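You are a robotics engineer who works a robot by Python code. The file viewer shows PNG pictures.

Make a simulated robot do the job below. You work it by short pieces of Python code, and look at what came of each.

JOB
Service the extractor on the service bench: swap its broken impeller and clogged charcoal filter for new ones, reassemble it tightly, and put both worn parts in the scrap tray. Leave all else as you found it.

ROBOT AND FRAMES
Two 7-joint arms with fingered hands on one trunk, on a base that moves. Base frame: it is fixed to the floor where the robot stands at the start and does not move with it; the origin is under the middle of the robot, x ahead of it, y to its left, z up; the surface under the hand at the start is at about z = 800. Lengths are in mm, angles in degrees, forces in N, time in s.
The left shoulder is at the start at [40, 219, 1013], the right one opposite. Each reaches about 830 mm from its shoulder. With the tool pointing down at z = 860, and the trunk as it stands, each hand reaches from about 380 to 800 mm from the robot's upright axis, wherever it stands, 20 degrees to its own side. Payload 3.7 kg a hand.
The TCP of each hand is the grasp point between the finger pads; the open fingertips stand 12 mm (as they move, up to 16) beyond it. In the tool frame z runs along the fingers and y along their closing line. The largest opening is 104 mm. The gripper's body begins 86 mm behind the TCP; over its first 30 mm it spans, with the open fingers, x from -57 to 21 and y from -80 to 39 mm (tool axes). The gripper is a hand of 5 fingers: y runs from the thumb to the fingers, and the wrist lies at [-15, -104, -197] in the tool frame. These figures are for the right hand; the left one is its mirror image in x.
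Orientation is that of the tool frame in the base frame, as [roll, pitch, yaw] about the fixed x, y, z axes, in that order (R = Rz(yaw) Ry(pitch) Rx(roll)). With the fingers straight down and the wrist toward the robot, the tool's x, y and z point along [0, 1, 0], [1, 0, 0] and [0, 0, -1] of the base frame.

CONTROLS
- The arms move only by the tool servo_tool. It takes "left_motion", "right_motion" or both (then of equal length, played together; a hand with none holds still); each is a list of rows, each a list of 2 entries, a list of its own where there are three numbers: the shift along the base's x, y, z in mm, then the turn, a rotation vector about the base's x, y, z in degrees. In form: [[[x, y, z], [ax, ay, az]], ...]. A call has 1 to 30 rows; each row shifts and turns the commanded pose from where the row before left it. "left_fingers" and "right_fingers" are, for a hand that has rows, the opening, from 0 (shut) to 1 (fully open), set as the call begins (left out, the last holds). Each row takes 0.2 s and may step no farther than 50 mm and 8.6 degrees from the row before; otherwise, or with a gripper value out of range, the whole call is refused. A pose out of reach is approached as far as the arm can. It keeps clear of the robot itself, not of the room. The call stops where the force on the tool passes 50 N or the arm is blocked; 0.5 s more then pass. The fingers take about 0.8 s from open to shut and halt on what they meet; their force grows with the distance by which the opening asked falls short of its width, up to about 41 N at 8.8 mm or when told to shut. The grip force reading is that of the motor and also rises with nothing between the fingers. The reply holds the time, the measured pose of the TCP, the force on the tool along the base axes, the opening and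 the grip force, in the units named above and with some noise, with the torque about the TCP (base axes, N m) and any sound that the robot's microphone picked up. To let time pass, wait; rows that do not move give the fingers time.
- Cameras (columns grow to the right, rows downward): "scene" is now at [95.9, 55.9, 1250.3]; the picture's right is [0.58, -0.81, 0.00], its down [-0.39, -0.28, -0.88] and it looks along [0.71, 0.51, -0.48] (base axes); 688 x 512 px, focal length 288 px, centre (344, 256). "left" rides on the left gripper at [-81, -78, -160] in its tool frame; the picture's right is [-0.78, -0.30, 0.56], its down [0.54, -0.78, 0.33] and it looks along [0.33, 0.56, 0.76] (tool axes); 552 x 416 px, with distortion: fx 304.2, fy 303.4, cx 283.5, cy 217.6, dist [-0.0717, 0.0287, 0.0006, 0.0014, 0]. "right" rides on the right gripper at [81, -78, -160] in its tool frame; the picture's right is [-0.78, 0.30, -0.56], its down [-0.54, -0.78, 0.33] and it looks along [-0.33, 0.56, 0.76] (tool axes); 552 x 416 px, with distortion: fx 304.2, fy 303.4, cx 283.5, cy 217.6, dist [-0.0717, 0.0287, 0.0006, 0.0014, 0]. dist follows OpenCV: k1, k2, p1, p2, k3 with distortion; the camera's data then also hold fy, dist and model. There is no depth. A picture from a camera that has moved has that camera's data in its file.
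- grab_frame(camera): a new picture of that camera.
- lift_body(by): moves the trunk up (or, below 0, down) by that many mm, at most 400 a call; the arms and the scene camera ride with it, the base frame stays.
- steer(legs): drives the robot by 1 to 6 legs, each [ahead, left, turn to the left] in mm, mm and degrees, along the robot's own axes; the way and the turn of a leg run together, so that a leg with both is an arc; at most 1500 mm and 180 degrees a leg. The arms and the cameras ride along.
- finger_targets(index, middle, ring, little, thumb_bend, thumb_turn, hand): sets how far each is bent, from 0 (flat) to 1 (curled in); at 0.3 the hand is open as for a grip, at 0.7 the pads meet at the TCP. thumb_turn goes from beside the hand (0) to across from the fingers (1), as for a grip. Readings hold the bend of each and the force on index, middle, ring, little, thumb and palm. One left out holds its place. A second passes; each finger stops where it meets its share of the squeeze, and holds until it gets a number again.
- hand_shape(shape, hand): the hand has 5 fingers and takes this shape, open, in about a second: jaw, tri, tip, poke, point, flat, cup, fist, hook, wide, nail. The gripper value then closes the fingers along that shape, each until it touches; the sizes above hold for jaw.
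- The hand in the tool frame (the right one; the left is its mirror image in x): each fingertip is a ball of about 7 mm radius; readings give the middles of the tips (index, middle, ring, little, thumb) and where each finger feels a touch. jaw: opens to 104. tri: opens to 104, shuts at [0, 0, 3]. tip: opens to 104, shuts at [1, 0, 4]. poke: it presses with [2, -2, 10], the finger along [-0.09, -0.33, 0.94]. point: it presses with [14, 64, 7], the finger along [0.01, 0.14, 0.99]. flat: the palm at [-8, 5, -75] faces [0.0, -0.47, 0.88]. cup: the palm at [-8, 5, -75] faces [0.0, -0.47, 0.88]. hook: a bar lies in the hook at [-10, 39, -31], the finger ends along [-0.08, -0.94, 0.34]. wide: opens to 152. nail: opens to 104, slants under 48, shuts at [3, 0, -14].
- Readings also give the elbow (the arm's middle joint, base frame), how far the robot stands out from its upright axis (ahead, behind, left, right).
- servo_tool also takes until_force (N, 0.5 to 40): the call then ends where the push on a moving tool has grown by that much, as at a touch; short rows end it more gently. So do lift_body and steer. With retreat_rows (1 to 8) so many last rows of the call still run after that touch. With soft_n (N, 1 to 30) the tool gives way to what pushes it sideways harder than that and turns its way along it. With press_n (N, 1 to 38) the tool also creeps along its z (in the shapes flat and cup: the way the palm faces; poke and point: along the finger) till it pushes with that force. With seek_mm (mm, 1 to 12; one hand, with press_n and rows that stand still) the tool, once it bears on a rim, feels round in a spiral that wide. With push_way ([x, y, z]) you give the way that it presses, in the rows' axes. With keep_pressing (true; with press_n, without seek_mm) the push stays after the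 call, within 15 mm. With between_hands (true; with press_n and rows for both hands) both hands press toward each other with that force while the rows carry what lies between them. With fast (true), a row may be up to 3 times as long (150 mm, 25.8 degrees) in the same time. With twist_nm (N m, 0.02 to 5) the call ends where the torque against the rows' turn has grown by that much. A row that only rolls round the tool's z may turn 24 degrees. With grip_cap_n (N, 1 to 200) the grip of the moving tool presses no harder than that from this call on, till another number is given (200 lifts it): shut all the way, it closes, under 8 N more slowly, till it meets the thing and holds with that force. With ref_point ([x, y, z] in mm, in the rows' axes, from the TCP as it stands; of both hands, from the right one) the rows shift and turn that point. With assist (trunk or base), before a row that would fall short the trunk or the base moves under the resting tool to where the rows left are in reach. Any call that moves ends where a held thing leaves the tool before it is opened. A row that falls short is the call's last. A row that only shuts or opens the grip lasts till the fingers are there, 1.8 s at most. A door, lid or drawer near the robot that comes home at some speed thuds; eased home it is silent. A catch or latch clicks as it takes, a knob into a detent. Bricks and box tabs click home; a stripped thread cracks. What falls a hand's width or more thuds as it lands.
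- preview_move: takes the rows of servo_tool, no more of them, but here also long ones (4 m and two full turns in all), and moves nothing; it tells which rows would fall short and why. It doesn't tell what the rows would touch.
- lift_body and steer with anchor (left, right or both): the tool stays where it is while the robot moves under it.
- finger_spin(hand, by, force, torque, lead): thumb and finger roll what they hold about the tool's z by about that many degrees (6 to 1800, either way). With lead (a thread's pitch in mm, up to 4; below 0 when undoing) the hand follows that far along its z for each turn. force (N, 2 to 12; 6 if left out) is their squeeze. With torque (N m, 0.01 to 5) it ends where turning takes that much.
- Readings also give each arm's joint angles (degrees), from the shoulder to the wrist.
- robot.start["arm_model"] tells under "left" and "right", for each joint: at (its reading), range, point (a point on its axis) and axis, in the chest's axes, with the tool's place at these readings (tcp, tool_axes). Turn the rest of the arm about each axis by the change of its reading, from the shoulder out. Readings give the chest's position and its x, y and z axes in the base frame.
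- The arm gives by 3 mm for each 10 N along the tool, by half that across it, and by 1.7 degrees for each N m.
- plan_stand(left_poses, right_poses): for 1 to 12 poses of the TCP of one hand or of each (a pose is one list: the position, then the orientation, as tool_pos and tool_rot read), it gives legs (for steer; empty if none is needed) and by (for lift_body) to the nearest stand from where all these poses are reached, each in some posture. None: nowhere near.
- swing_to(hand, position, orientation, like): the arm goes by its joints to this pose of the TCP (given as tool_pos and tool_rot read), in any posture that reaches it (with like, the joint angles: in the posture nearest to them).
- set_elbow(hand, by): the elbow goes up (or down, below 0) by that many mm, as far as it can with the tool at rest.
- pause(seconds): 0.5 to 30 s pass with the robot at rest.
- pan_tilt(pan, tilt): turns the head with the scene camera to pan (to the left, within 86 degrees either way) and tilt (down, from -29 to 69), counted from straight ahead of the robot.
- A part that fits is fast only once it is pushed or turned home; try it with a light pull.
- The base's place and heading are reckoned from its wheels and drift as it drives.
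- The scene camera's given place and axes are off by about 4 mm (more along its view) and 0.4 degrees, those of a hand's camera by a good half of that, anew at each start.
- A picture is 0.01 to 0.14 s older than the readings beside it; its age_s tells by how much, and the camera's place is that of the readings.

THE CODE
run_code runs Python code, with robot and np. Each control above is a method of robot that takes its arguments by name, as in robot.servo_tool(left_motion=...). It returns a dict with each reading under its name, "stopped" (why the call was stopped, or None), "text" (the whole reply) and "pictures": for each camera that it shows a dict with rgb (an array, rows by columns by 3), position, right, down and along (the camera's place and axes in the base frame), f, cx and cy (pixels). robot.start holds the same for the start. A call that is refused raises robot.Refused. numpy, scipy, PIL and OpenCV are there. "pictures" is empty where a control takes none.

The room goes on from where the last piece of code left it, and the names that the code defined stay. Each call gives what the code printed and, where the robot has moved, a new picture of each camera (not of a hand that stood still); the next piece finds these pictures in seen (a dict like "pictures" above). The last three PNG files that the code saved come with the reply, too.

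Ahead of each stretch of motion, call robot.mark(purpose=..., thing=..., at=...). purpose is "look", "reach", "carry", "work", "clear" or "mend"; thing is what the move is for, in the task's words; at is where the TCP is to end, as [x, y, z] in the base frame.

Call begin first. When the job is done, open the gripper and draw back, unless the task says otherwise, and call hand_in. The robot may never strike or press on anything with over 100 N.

Request:
begin()

```text
The code runs in /workdir/runs/start0.
t: 0.0
left_tool_pos: [404.0, 430.4, 1078.8]
left_tool_rot: [179.9, 0.2, 89.9]
left_contact_force: [0.2, 1.0, -0.1]
left_moment: [0.01, -0.03, 0.02]
left_opening: 103.5
left_finger_force: 0.0
left_shape: jaw
left_bend: [0.3, 0.3, 0.3, 0.3, 0.3, 0.97]
left_finger forces: [0.0, 0.1, 0.0, 0.0, 0.0, 0.0]
left_fingertips: [[-6.0, 58.7, 3.5], [10.5, 58.7, 4.4], [28.0, 60.5, 0.8], [43.4, 57.7, -18.3], [-0.1, -59.1, 2.5]]
left_joint angles: [7.7, 114.5, 21.4, 97.6, 110.1, -77.7, 16.0]
left_elbow: [41.2, 504.0, 1154.1]
right_tool_pos: [425.2, 28.1, 1084.8]
right_tool_rot: [179.9, 0.0, 90.0]
right_contact_force: [0.1, -1.3, 0.0]
right_moment: [0.01, 0.03, 0.0]
right_opening: 103.8
right_finger_force: 0.1
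right_shape: jaw
right_bend: [0.3, 0.3, 0.3, 0.3, 0.3, 0.97]
right_finger forces: [0.0, 0.0, 0.0, 0.0, 0.0, 0.1]
right_fingertips: [[5.1, 57.3, 2.8], [-11.0, 58.7, 3.7], [-28.1, 59.3, 0.2], [-43.0, 57.2, -19.1], [-0.4, -58.8, 1.7]]
right_joint angles: [111.9, 7.9, -62.4, 92.4, 74.7, -115.2, 77.4]
right_elbow: [329.0, -245.2, 1138.3]
trunk travel left (down, up): [-250.0, 221.0]
robot x, y, heading: [-1.6, -6.5, -0.1]
stands out: [501.0, 419.0, 578.0, 309.0]
chest position: [0.7, 1.9, 1011.3]
chest axes: [[1.0, 0.0, -0.0007], [0.0, 1.0, -0.0021], [0.0007, 0.0021, 1.0]]
head pan, tilt: [35.4, 28.7]
at 0 s; pictures: scene, right, left
```

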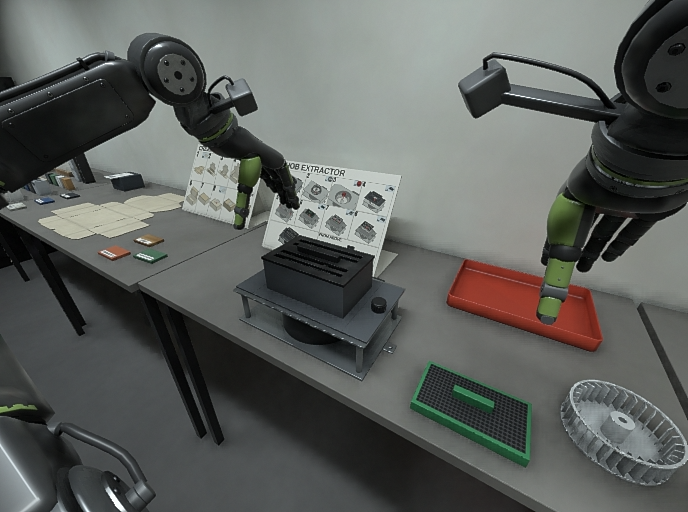

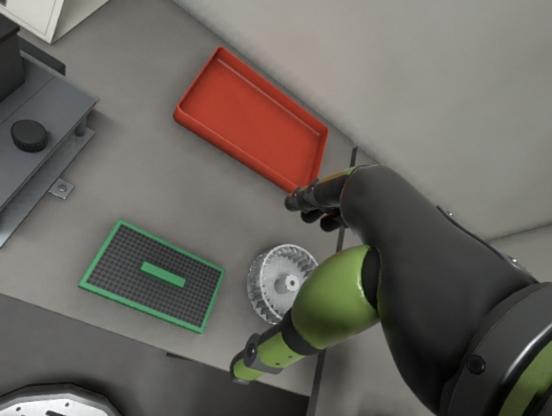

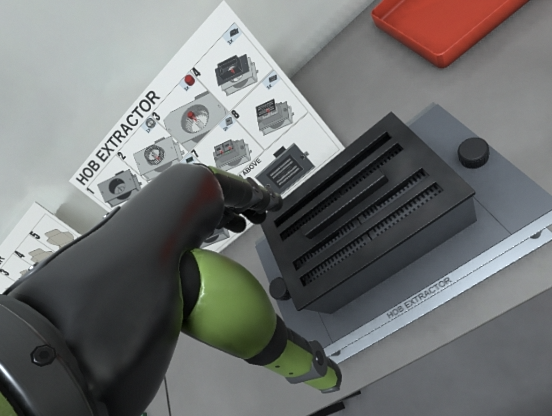

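```python
from PIL import Image
import numpy as np, cv2, json
print(robot.start.keys())
P=robot.start['pictures']
for k,v in P.items():
    print(k,{kk:vv for kk,vv in v.items() if kk!='rgb'})
def crop(p,box,s,name):
    im=Image.fromarray(np.asarray(p['rgb']).astype(np.uint8)).crop(box)
    im=im.resize((int(im.width*s),int(im.height*s)),Image.LANCZOS); im.save(name)
crop(P['scene'],(230,140,430,390),5,'a.png')
crop(P['left'],(60,0,360,260),4,'b.png')
crop(P['left'],(240,80,552,380),4,'c.png')
print(robot.start['arm_model'])
print([m for m in dir(robot) if not m.startswith('_')])
```

```text
dict_keys(['stopped', 'text', 't', 'left_tool_pos', 'left_tool_rot', 'left_contact_force', 'left_moment', 'left_opening', 'left_finger_force', 'left_shape', 'left_bend', 'left_finger forces', 'left_fingertips', 'left_joint angles', 'left_elbow', 'right_tool_pos', 'right_tool_rot', 'right_contact_force', 'right_moment', 'right_opening', 'right_finger_force', 'right_shape', 'right_bend', 'right_finger forces', 'right_fingertips', 'right_joint angles', 'right_elbow', 'trunk travel left (down, up)', 'robot x, y, heading', 'stands out', 'chest position', 'chest axes', 'head pan, tilt', 'pictures', 'arm_model'])
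scene {'position': array([  95.9,   55.9, 1250.3]), 'right': array([ 0.5795, -0.815 ,  0.0013]), 'down': array([-0.3922, -0.2802, -0.8762]), 'along': array([ 0.7144,  0.5072, -0.482 ]), 'f': 288.2, 'cx': 344.0, 'cy': 256.0, 'age_s': 0.045}
right {'position': array([ 346.1,  109.6, 1244. ]), 'right': array([ 0.2967, -0.7757,  0.5569]), 'down': array([-0.7774, -0.5349, -0.3309]), 'along': array([ 0.5546, -0.3348, -0.7618]), 'f': 304.2, 'cx': 283.5, 'cy': 217.6, 'fy': 303.4, 'dist': array([-0.0717,  0.0287,  0.0006,  0.0014,  0.    ]), 'model': 'radial', 'age_s': 0.015}
left {'position': array([ 326. ,  350.7, 1238.4]), 'right': array([-0.2963, -0.7767, -0.5558]), 'down': array([-0.777 ,  0.5344, -0.3326]), 'along': array([ 0.5554,  0.3333, -0.7619]), 'f': 304.2, 'cx': 283.5, 'cy': 217.6, 'fy': 303.4, 'dist': array([-0.0717,  0.0287,  0.0006,  0.0014,  0.    ]), 'model': 'radial', 'age_s': 0.029}
{'left': {'at': [7.66, 114.5, 21.42, 97.56, 110.09, -77.74, 16.0], 'range': [[-66.0, 170.0], [-23.0, 147.0], [-147.0, 147.0], [2.0, 144.0], [-164.0, 164.0], [-115.0, 115.0], [-172.0, 172.0]], 'point': [[39.3, 148.5, 0.9], [39.3, 217.0, 1.1], [34.0, 303.6, 40.3], [39.2, 502.4, 141.1], [122.7, 494.6, 187.5], [297.4, 440.8, 266.3], [330.6, 440.9, 222.4]], 'axis': [[0.0, -1.0, -0.0021], [0.991, -0.0003, 0.134], [0.0556, -0.9091, -0.4128], [0.4754, 0.3876, -0.7897], [-0.8777, 0.2706, -0.3955], [-0.22, -0.9607, -0.1691], [-0.6024, -0.0025, 0.7982]], 'slides': [False, False, False, False, False, False, False], 'tcp': [402.0, 426.4, 69.1], 'tool_axes': [[0.0001, 1.0, 0.0032], [1.0, -0.0001, 0.0007], [0.0007, 0.0032, -1.0]]}, 'right': {'at': [111.94, 7.94, -62.38, 92.43, 74.67, -115.17, 77.4], 'range': [[-66.0, 170.0], [-23.0, 147.0], [-147.0, 147.0], [2.0, 144.0], [-164.0, 164.0], [-115.0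, 115.0], [-172.0, 172.0]], 'point': [[39.3, -152.7, 0.3], [39.3, -221.2, 0.2], [126.7, -234.5, 35.4], [329.4, -247.8, 127.2], [338.5, -167.2, 178.2], [318.8, 8.3, 270.1], [351.9, 8.5, 226.2]], 'axis': [[0.0, -1.0, -0.0021], [0.3743, 0.0019, -0.9273], [0.9184, -0.139, 0.3704], [-0.3911, -0.4607, 0.7967], [-0.0989, 0.8817, 0.4613], [0.7791, -0.2198, 0.5871], [0.6023, 0.0028, -0.7982]], 'slides': [False, False, False, False, False, False, False], 'tcp': [423.3, 24.0, 73.0], 'tool_axes': [[-0.0003, 1.0, 0.0033], [1.0, 0.0003, 0.0006], [0.0006, 0.0033, -1.0]]}}
['Refused', 'start']
at 0 s; pictures: a.png, b.png, c.png
```

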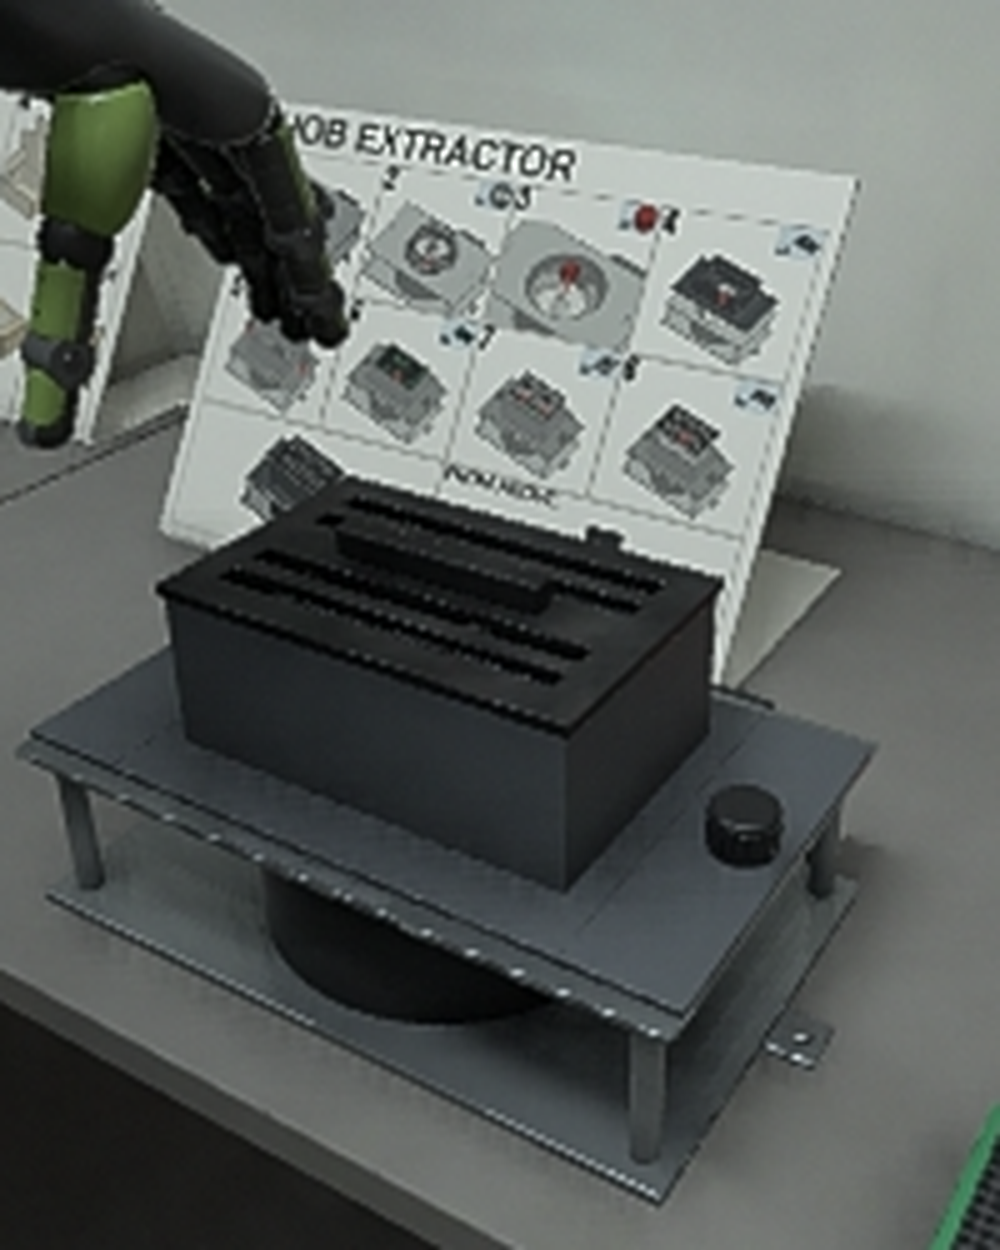

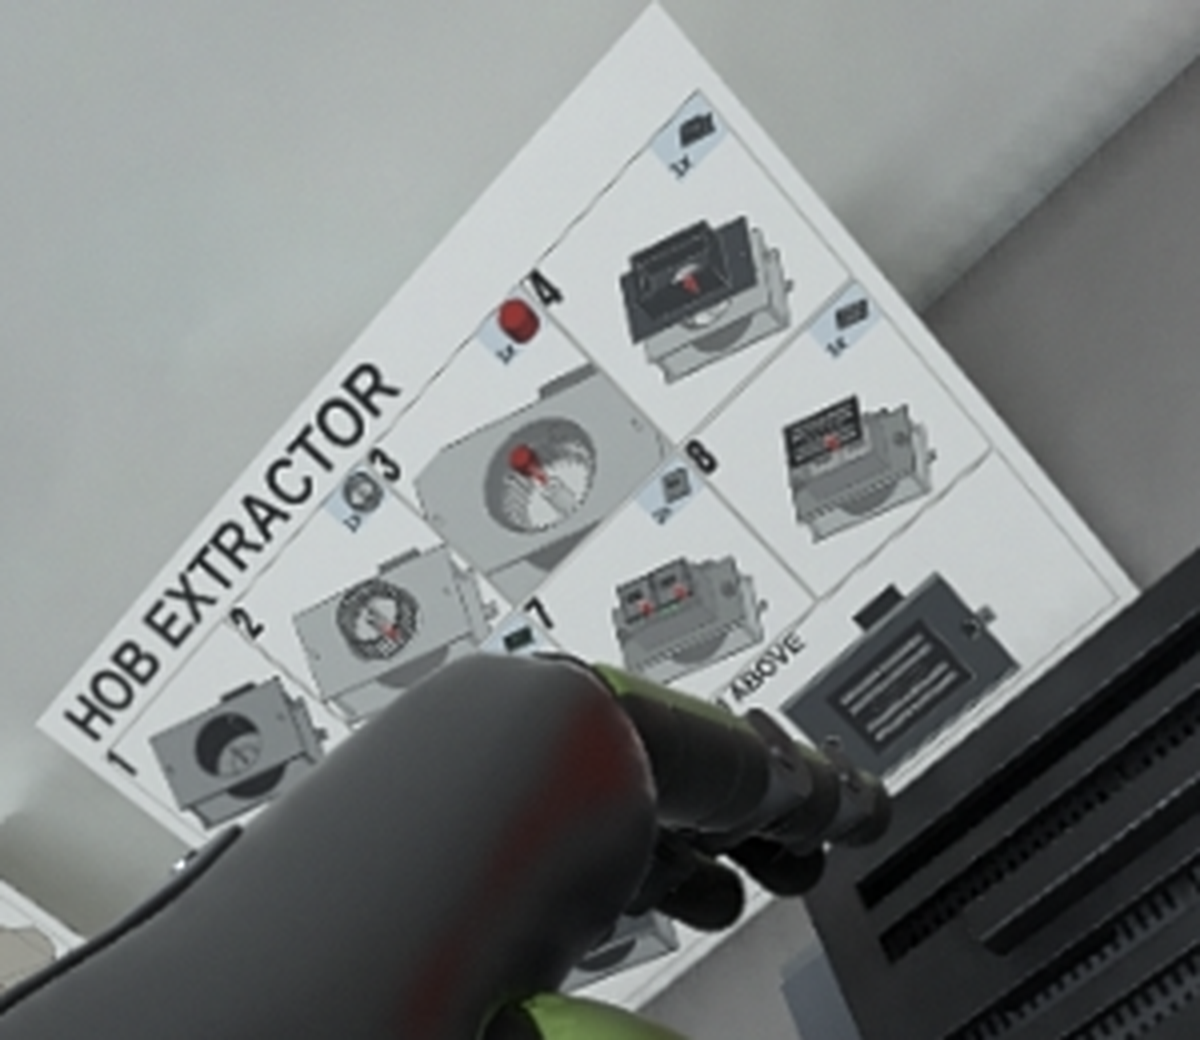

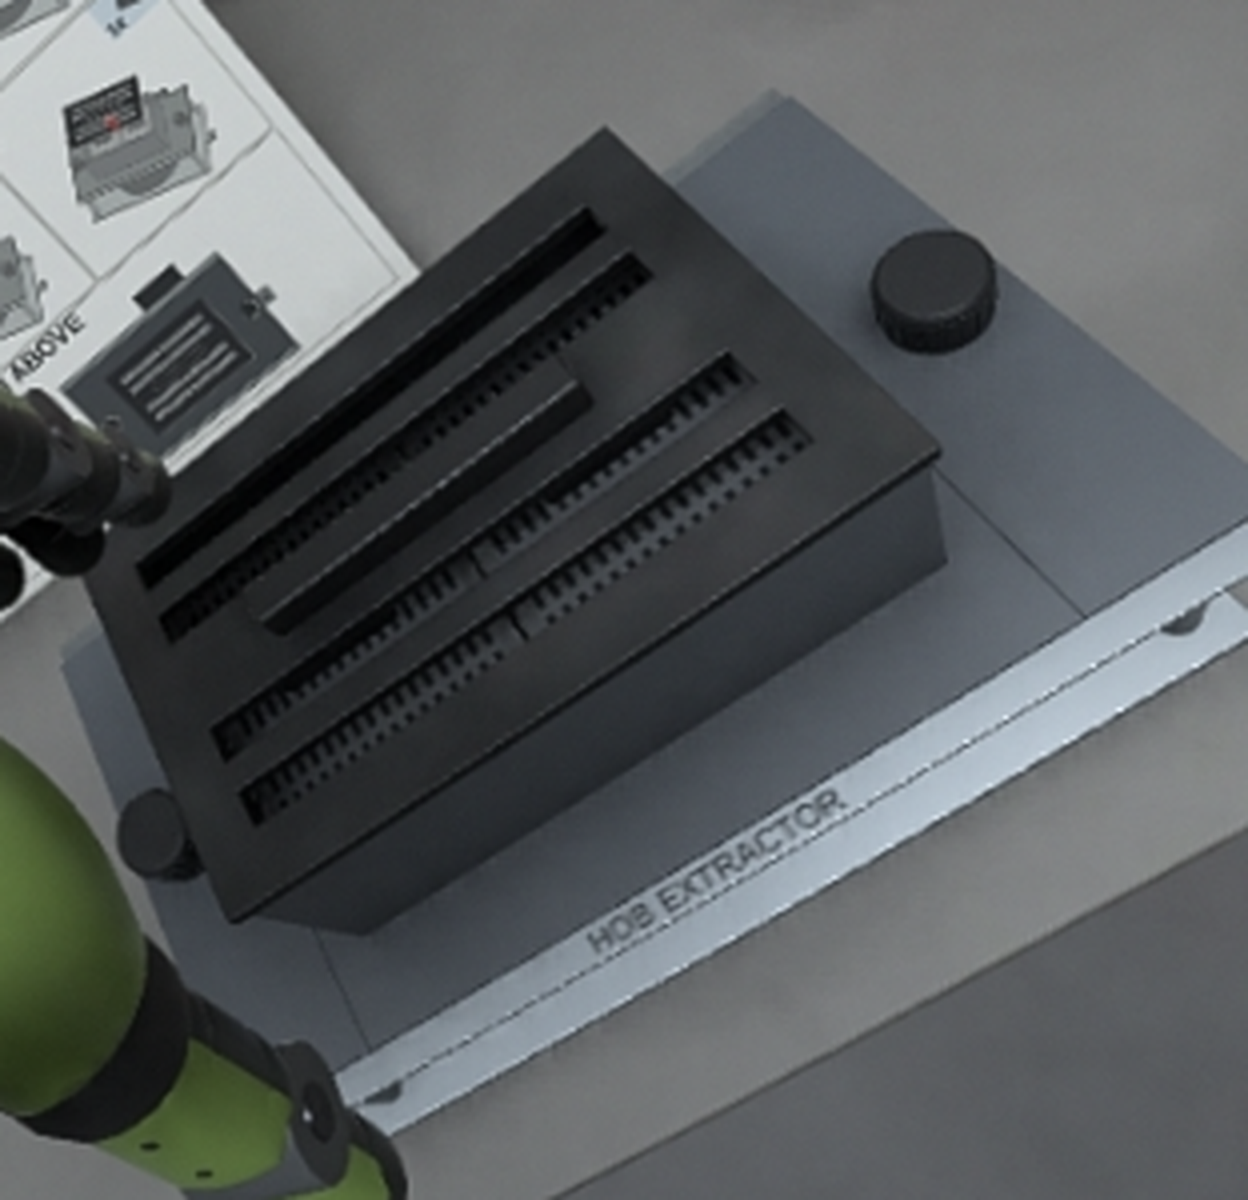

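```python
from scipy.spatial.transform import Rotation as Rot
from PIL import ImageDraw
def K_of(p):
    return np.array([[p['f'],0,p['cx']],[0,p.get('fy',p['f']),p['cy']],[0,0,1.]]), np.array(p.get('dist',np.zeros(5)),float)
def Rcam(p): return np.array([p['right'],p['down'],p['along']],float)
def ray(p,uv):
    K,d=K_of(p)
    n=cv2.undistortPoints(np.array(uv,float).reshape(-1,1,2),K,d).reshape(-1,2)
    r=np.c_[n,np.ones(len(n))]@Rcam(p)
    r/=np.linalg.norm(r,axis=1)[:,None]
    return r[0] if np.ndim(uv)==1 else r
def onz(p,uv,z):
    r=ray(p,uv); o=np.array(p['position'])
    if r.ndim==1: return o+r*(z-o[2])/r[2]
    return o+r*((z-o[2])/r[:,2])[:,None]
def proj(p,X):
    X=np.array(X,float); one=X.ndim==1
    c=(X.reshape(-1,3)-p['position'])@Rcam(p).T
    K,d=K_of(p)
    x=c[:,0]/c[:,2]; y=c[:,1]/c[:,2]; r2=x*x+y*y
    k=1+d[0]*r2+d[1]*r2*r2+d[4]*r2**3
    xd=x*k+2*d[2]*x*y+d[3]*(r2+2*x*x); yd=y*k+d[2]*(r2+2*y*y)+2*d[3]*x*y
    u=np.c_[K[0,0]*xd+K[0,2],K[1,1]*yd+K[1,2]]
    u[c[:,2]<=0]=-1e4
    return u[0] if one else u
def tri(*obs):
    A=np.zeros((3,3));b=np.zeros(3)
    for p,uv in obs:
        r=ray(p,uv);M=np.eye(3)-np.outer(r,r);A+=M;b+=M@p['position']
    X=np.linalg.solve(A,b)
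    return X.round(1),[np.round(proj(p,X)-uv,1).tolist() for p,uv in obs]
def avg(cam,n=6):
    ims=[]
    for i in range(n):
        r=robot.grab_frame(camera=cam); p=r['pictures'][cam]; ims.append(np.asarray(p['rgb'],float))
    q=dict(p); q['rgb']=np.mean(ims,0); return q
def gam(a,g): return (255*(np.clip(a,0,255)/255.)**g)
def crop(p,box,s,name,g=1.0,grid=0,pts=None,lines=None):
    a=gam(np.asarray(p['rgb'],float),g).astype(np.uint8)
    im=Image.fromarray(a).crop(box)
    im=im.resize((int(im.width*s),int(im.height*s)),Image.BICUBIC)
    d=ImageDraw.Draw(im)
    f=lambda u:((u[0]+.5-box[0])*s,(u[1]+.5-box[1])*s)
    if grid:
        for u in range((box[0]//grid+1)*grid,box[2],grid):
            x=f((u,0))[0]; d.line([(x,0),(x,8)],fill=(255,255,0)); d.text((x+2,8),str(u),fill=(255,255,0))
            for v in range((box[1]//grid+1)*grid,box[3],grid):
                y=f((0,v))[1]; d.ellipse([x-1,y-1,x+1,y+1],fill=(255,255,0))
        for v in range((box[1]//grid+1)*grid,box[3],grid):
            y=f((0,v))[1]; d.line([(0,y),(8,y)],fill=(255,255,0)); d.text((10,y-5),str(v),fill=(255,255,0))
    if pts is not None:
        for u in proj(p,np.array(pts).reshape(-1,3)):
            x,y=f(u); d.line([(x-4,y),(x+4,y)],fill=(255,0,255)); d.line([(x,y-4),(x,y+4)],fill=(255,0,255))
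    if lines is not None:
        for L in lines:
            d.line([f(u) for u in proj(p,np.array(L))],fill=(0,255,255))
    if name: im.save(name)
    return im
def ortho(p,xr,yr,z,s,name,g=1.0,grid=20,pts=None):
    # picture: up=+x, left=+y
    xs=np.arange(xr[1],xr[0],-1/s); ys=np.arange(yr[1],yr[0],-1/s)
    Y,X=np.meshgrid(ys,xs)
    u=proj(p,np.c_[X.ravel(),Y.ravel(),np.full(X.size,z)]).astype(np.float32)
    a=cv2.remap(np.asarray(p['rgb'],np.float32),u[:,0].reshape(X.shape),u[:,1].reshape(X.shape),cv2.INTER_CUBIC)
    im=Image.fromarray(gam(a,g).astype(np.uint8)); d=ImageDraw.Draw(im)
    if grid:
        for x in np.arange(np.ceil(xr[0]/grid)*grid,xr[1],grid):
            v=(xr[1]-x)*s; d.text((2,v-5),str(int(x)),fill=(255,255,0))
            for y in np.arange(np.ceil(yr[0]/grid)*grid,yr[1],grid):
                h=(yr[1]-y)*s; d.ellipse([h-1,v-1,h+1,v+1],fill=(255,255,0))
        for y in np.arange(np.ceil(yr[0]/grid)*grid,yr[1],grid):
            d.text(((yr[1]-y)*s-8,2),str(int(y)),fill=(255,255,0))
    if pts is not None:
        for q in pts:
            h=(yr[1]-q[1])*s; v=(xr[1]-q[0])*s
            d.line([(h-5,v),(h+5,v)],fill=(255,0,255)); d.line([(h,v-5),(h,v+5)],fill=(255,0,255))
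    if name: im.save(name)
    return im
S0=avg('scene');L0=avg('left');R0=avg('right')
def warp(p,quad,size,name):
    M=cv2.getPerspectiveTransform(np.float32(quad),np.float32([[0,0],[size[0],0],size,[0,size[1]]]))
    a=cv2.warpPerspective(np.asarray(p['rgb'],np.float32),M,tuple(size),flags=cv2.INTER_LANCZOS4)
    Image.fromarray(np.clip(a,0,255).astype(np.uint8)).save(name)
warp(L0,[[68,181],[224,0],[349,152],[190,275]],(1400,1150),'a.png')
warp(S0,[[280,159],[402,175],[372,282],[262,247]],(1400,1150),'b.png')
ortho(S0,(200,800),(-300,800),800,1.2,'c.png',grid=50)
print(robot.grab_frame(camera='scene')['text'])
```

```text
taken
at 0 s; pictures: a.png, b.png, c.png
```

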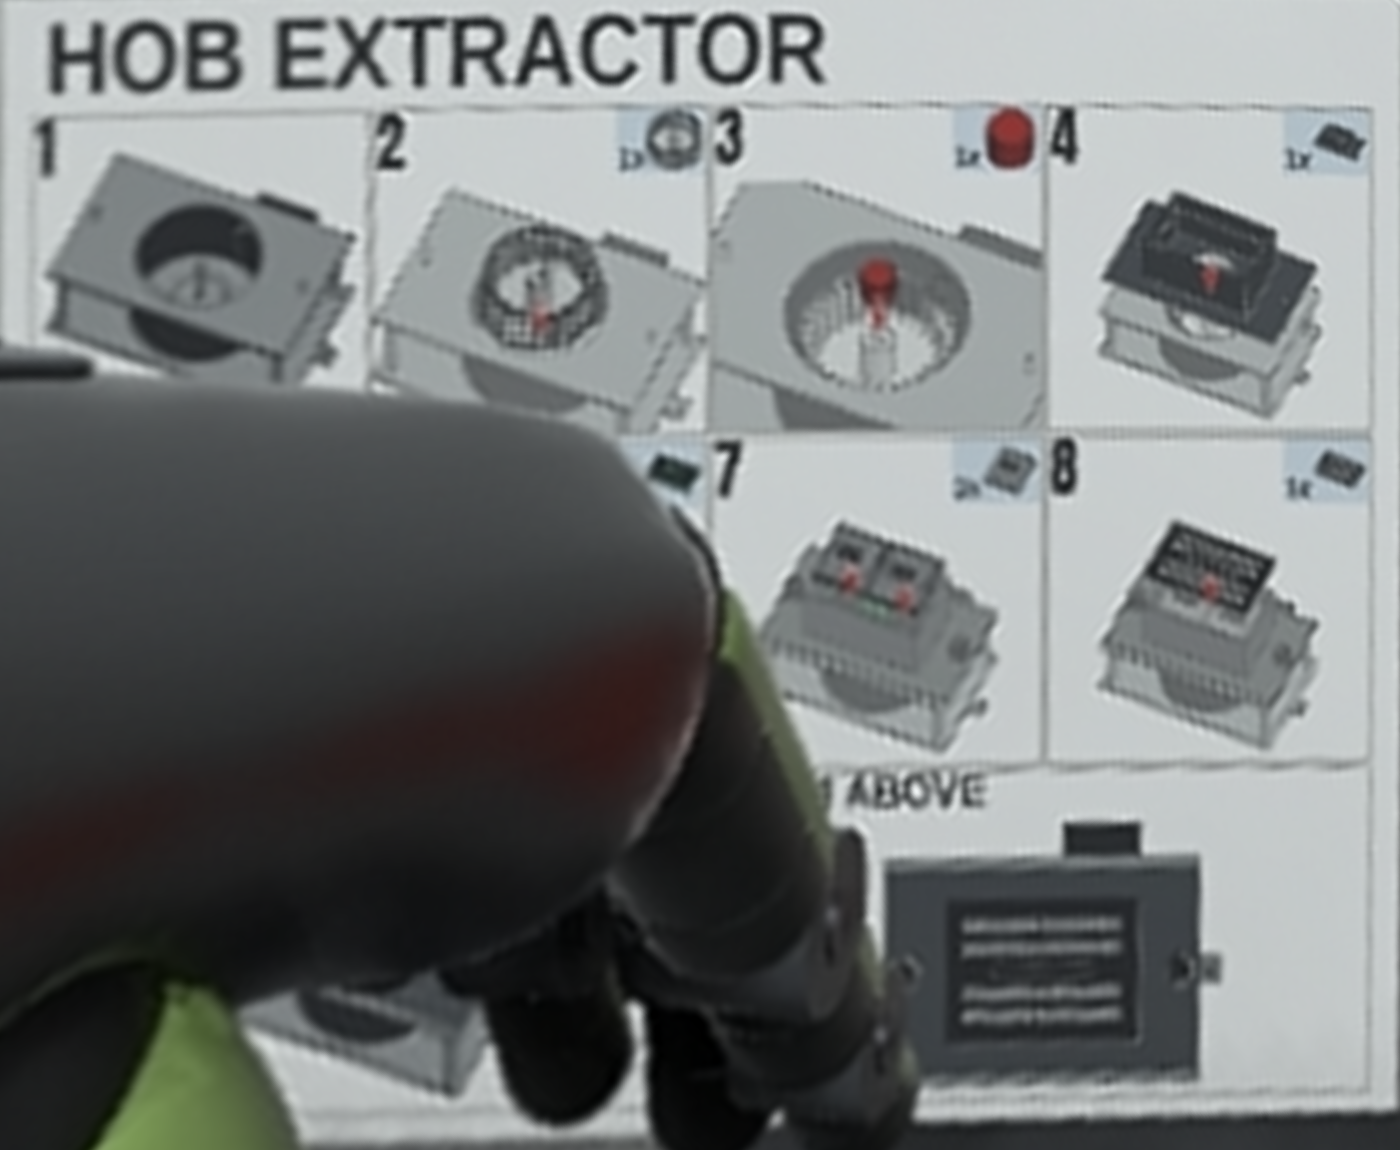

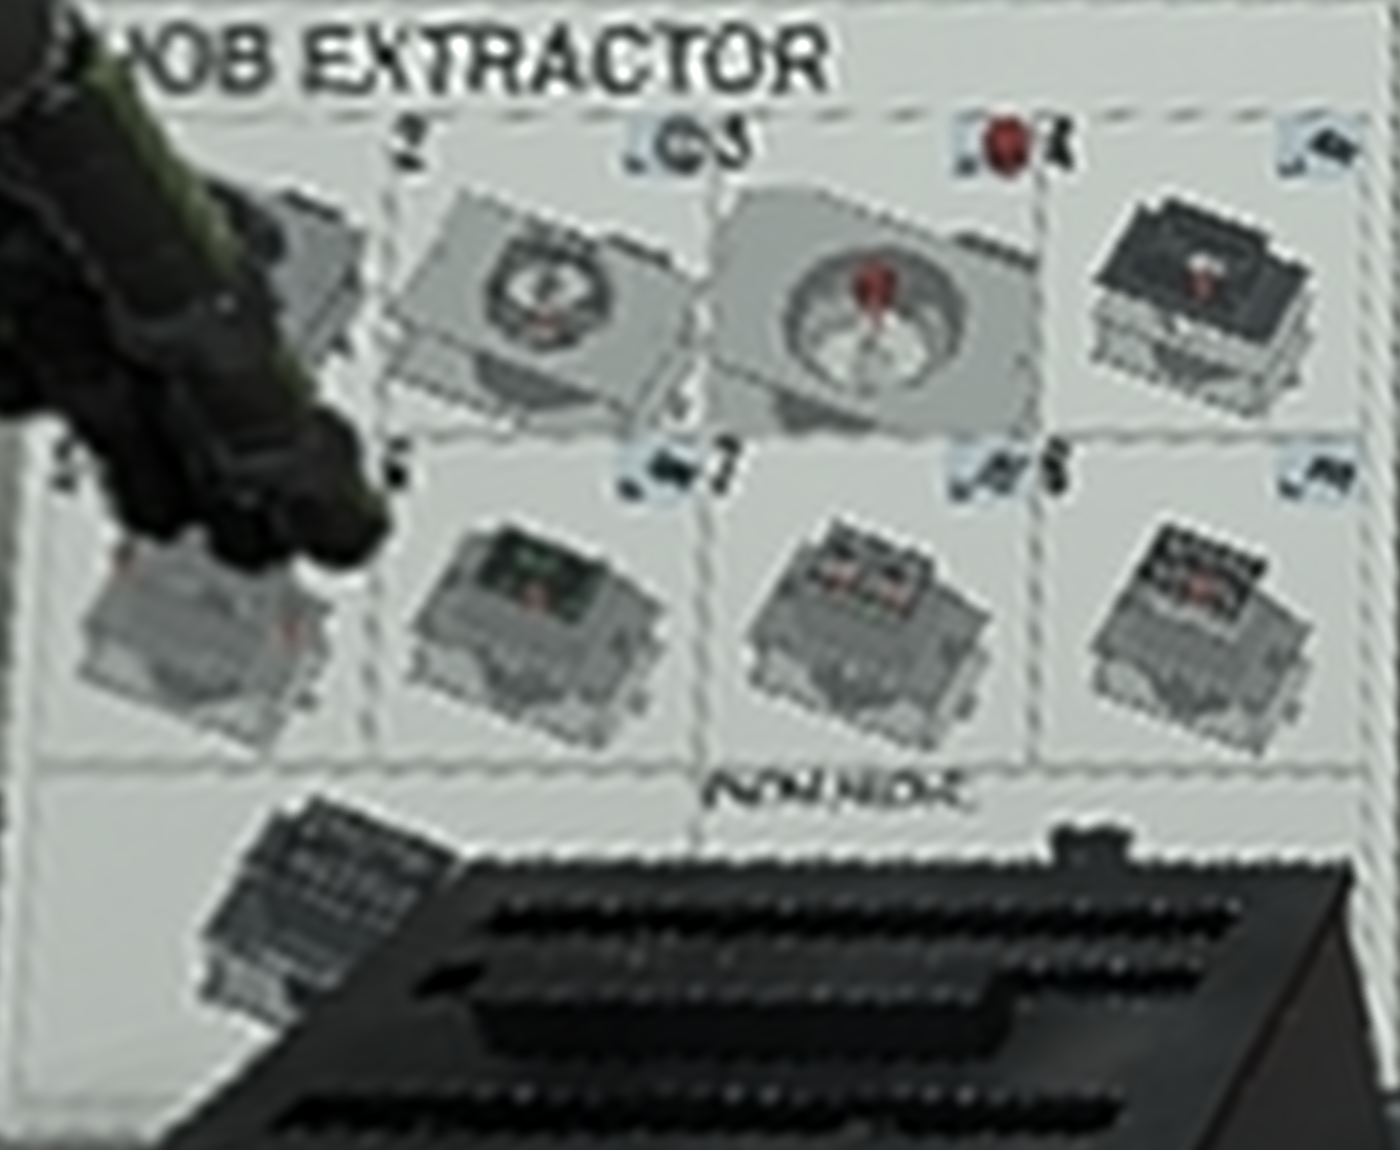

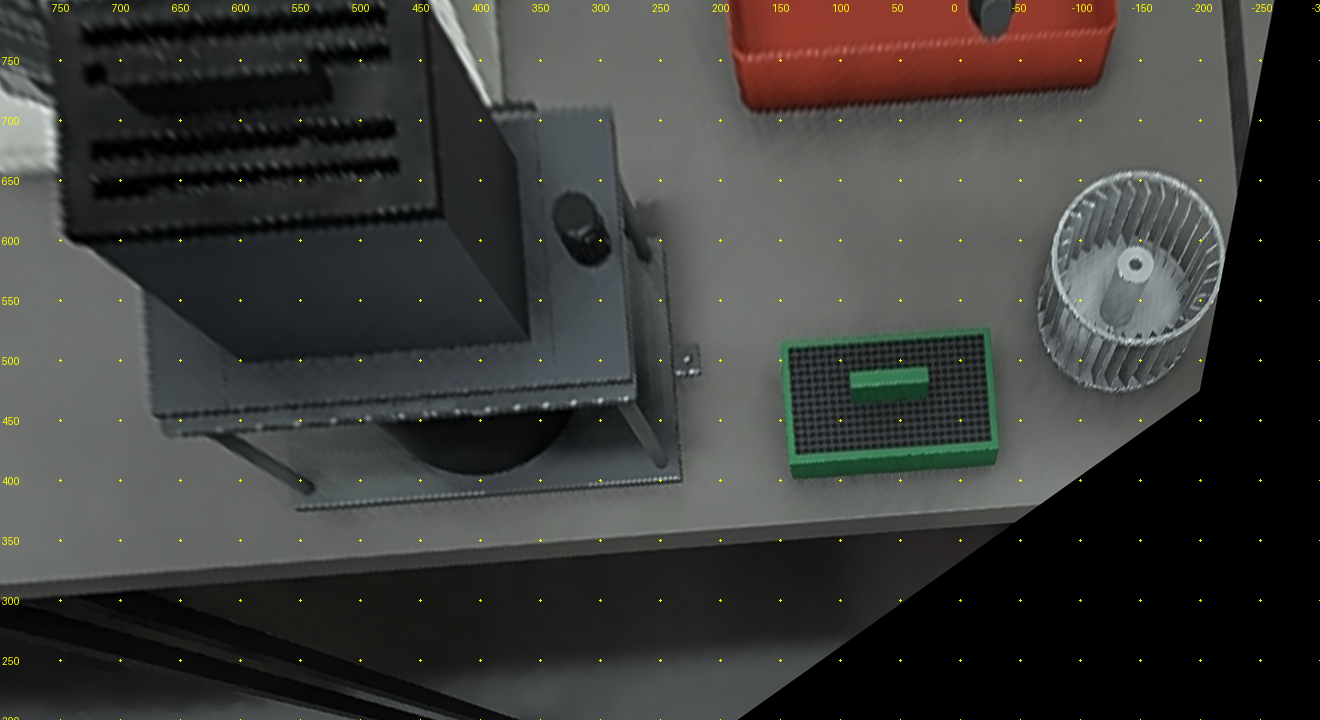

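```python
crop(S0,(225,225,415,390),7,'a.png',g=0.7,grid=10)
crop(L0,(245,90,552,380),4.5,'b.png',g=0.7,grid=10)
crop(R0,(0,0,345,400),3.5,'c.png',g=0.8,grid=20)
```

```text
at 0 s; pictures: a.png, b.png, c.png
```

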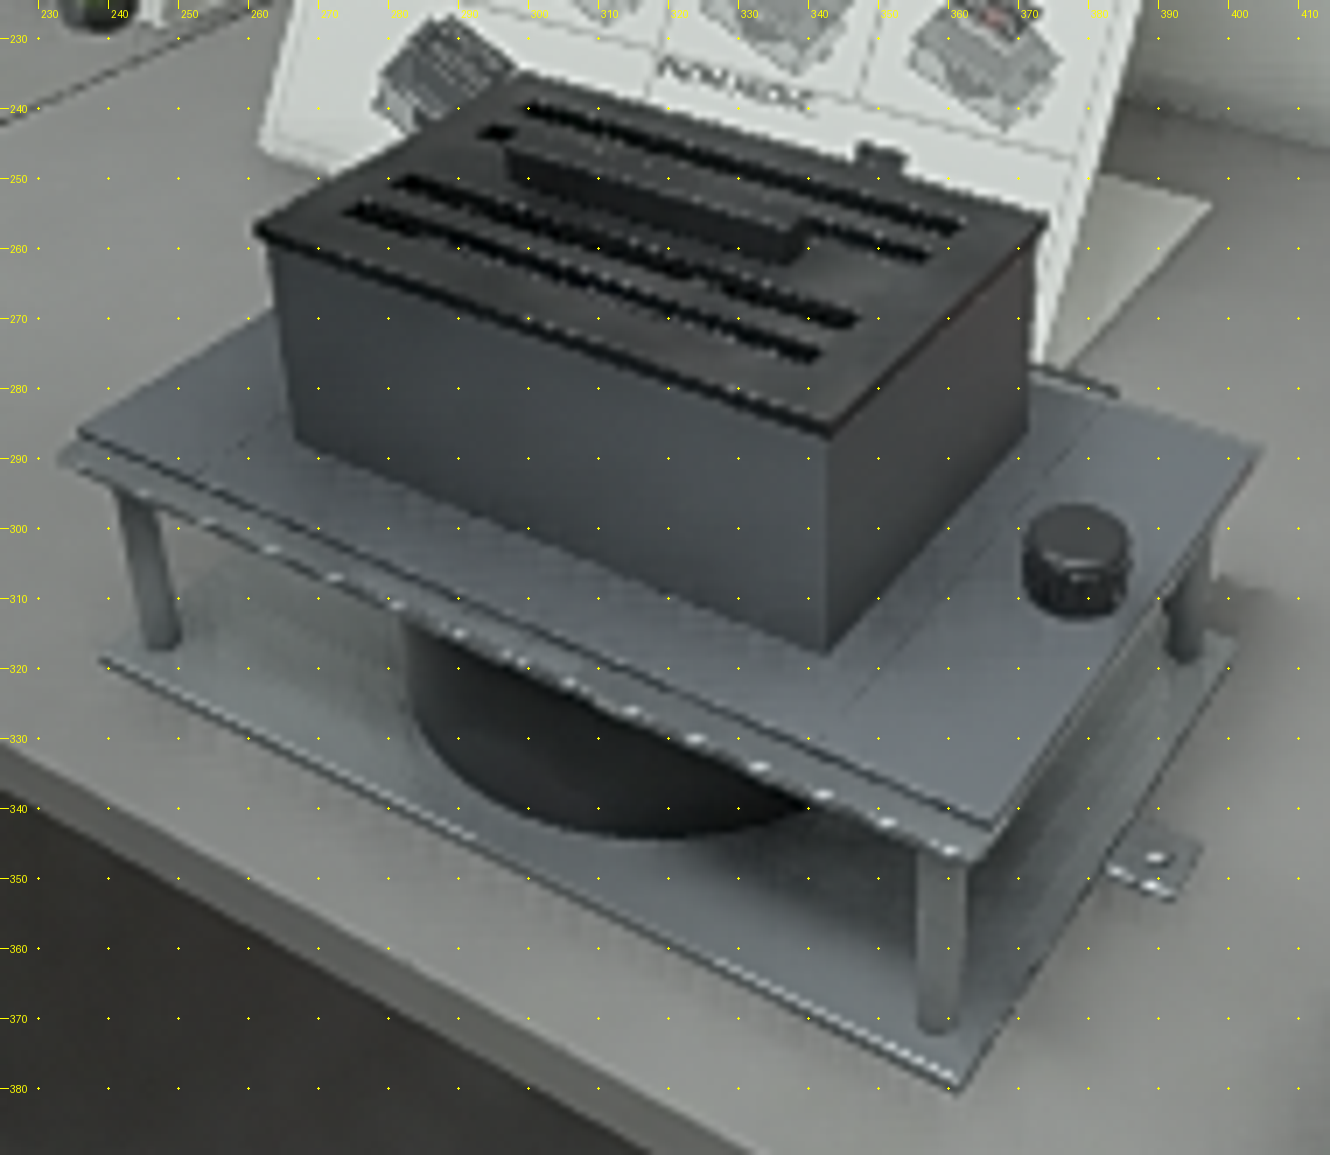

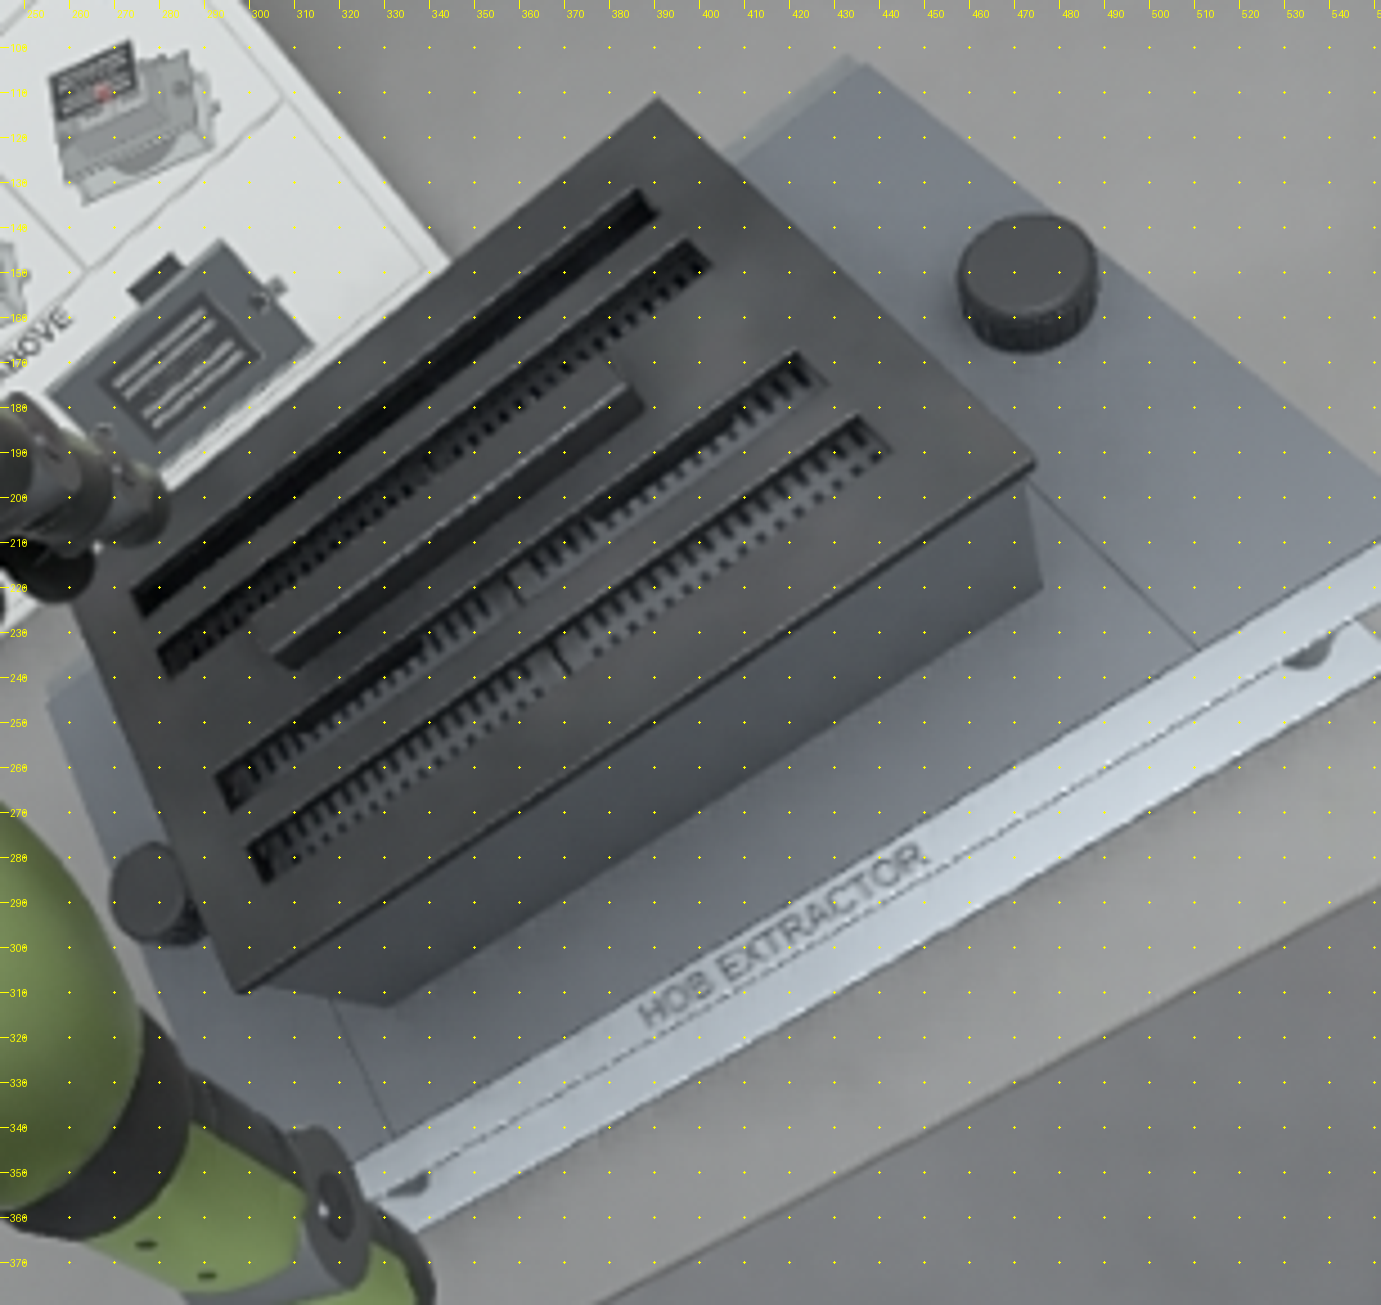

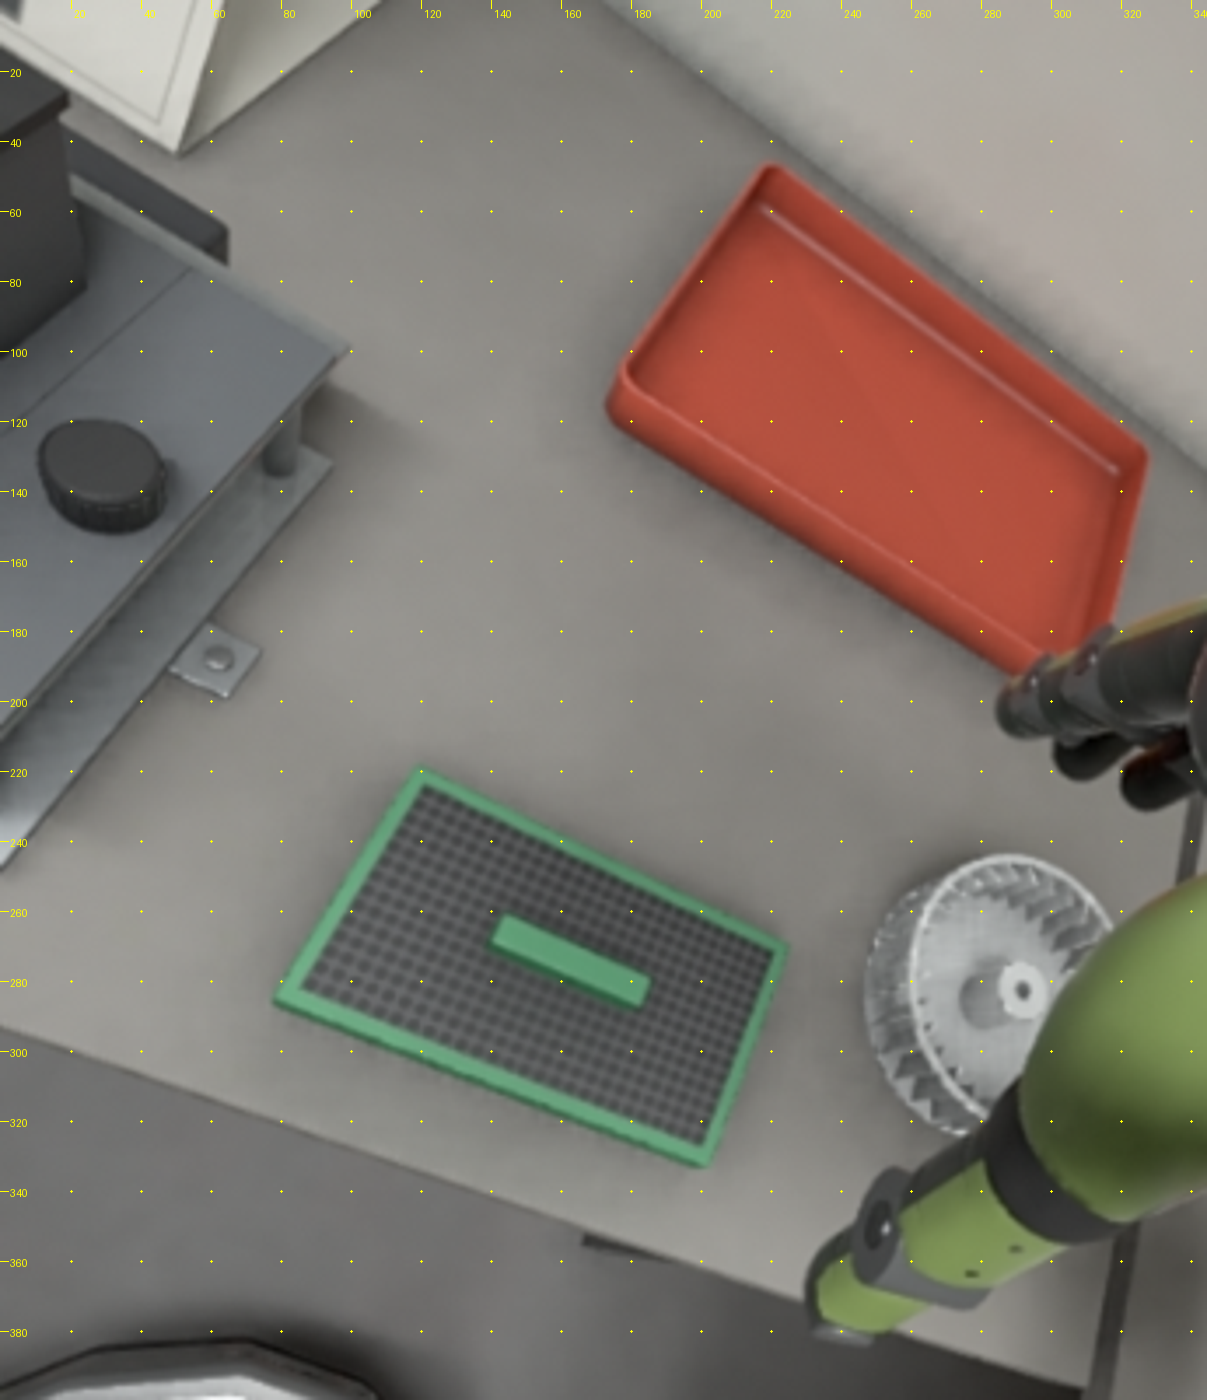

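```python
T={}
T['grille FR']=tri((S0,(343,285.3)),(L0,(474.5,191.5)))
T['grille FL']=tri((S0,(260.7,256.5)),(L0,(296.5,309.5)))
T['grille BR']=tri((S0,(374.3,255.3)),(L0,(390.5,111)),(R0,(19.5,26)))
T['box FR bot']=tri((S0,(342.5,318)),(L0,(476.3,220)))
T['box FL bot']=tri((S0,(266.5,287.3)),(L0,(330.5,313.3)))
T['box BR bot']=tri((S0,(371.5,286)),(R0,(24.5,82)))
T['knobR top']=tri((S0,(378.3,301.2)),(L0,(473,148)),(R0,(28.5,131)))
T['cover BR']=tri((S0,(403.8,289.7)),(L0,(437,103.7)),(R0,(95,102)))
T['handle FR top']=tri((S0,(337.5,258)),(L0,(384,174.7)))
T['handle FL top']=tri((S0,(296.6,246)),(L0,(304.5,235)))
T['handle FR bot']=tri((S0,(337.6,262.5)),(L0,(388,180)))
T['bolt']=tri((S0,(390,347)),(R0,(62,187.5)))
T['base BR']=tri((S0,(401.3,316.7)),(R0,(95,131.7)))
for k,v in T.items(): print(k,v)
crop(S0,(400,340,688,500),5,'a.png',g=0.8,grid=10)
crop(S0,(435,245,688,365),5,'b.png',g=0.8,grid=10)
crop(S0,(100,130,300,330),6,'c.png',g=0.8,grid=10)
```

```text
grille FR (array([434.7, 297.5, 963.5]), [[0.4, -0.2], [-0.0, 1.0]])
grille FL (array([419.9, 494.5, 963.9]), [[0.5, -0.0], [-0.2, 0.9]])
grille BR (array([561.7, 307. , 962.8]), [[0.9, 0.1], [0.7, 1.6], [-1.4, -2.6]])
box FR bot (array([436.4, 299.6, 887.5]), [[0.6, -0.3], [-0.1, 1.1]])
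box FL bot (array([421.4, 492.3, 887.3]), [[0.7, -0.1], [-0.3, 1.2]])
box BR bot (array([557.5, 308.1, 887. ]), [[0.5, 0.3], [-1.3, -0.9]])
knobR top (array([500.9, 259.2, 904.8]), [[1.1, -0.4], [-0.2, 1.6], [-0.8, -0.2]])
cover BR (array([592.1, 246.6, 884.4]), [[0.6, -0.4], [0.9, 2.1], [0.4, -1.3]])
handle FR top (array([490.9, 350.8, 975.3]), [[0.5, -0.3], [0.0, 1.1]])
handle FL top (array([481.7, 450.8, 976. ]), [[0.7, -0.2], [-0.1, 1.4]])
handle FR bot (array([489.8, 350.3, 965.6]), [[0.3, -0.2], [-0.0, 0.6]])
bolt (array([507.3, 229.7, 793.5]), [[0.0, 0.0], [-0.0, -0.0]])
base BR (array([606.1, 250.3, 795.3]), [[0.4, 0.2], [-0.7, -0.4]])
at 0 s; pictures: a.png, b.png, c.png
```

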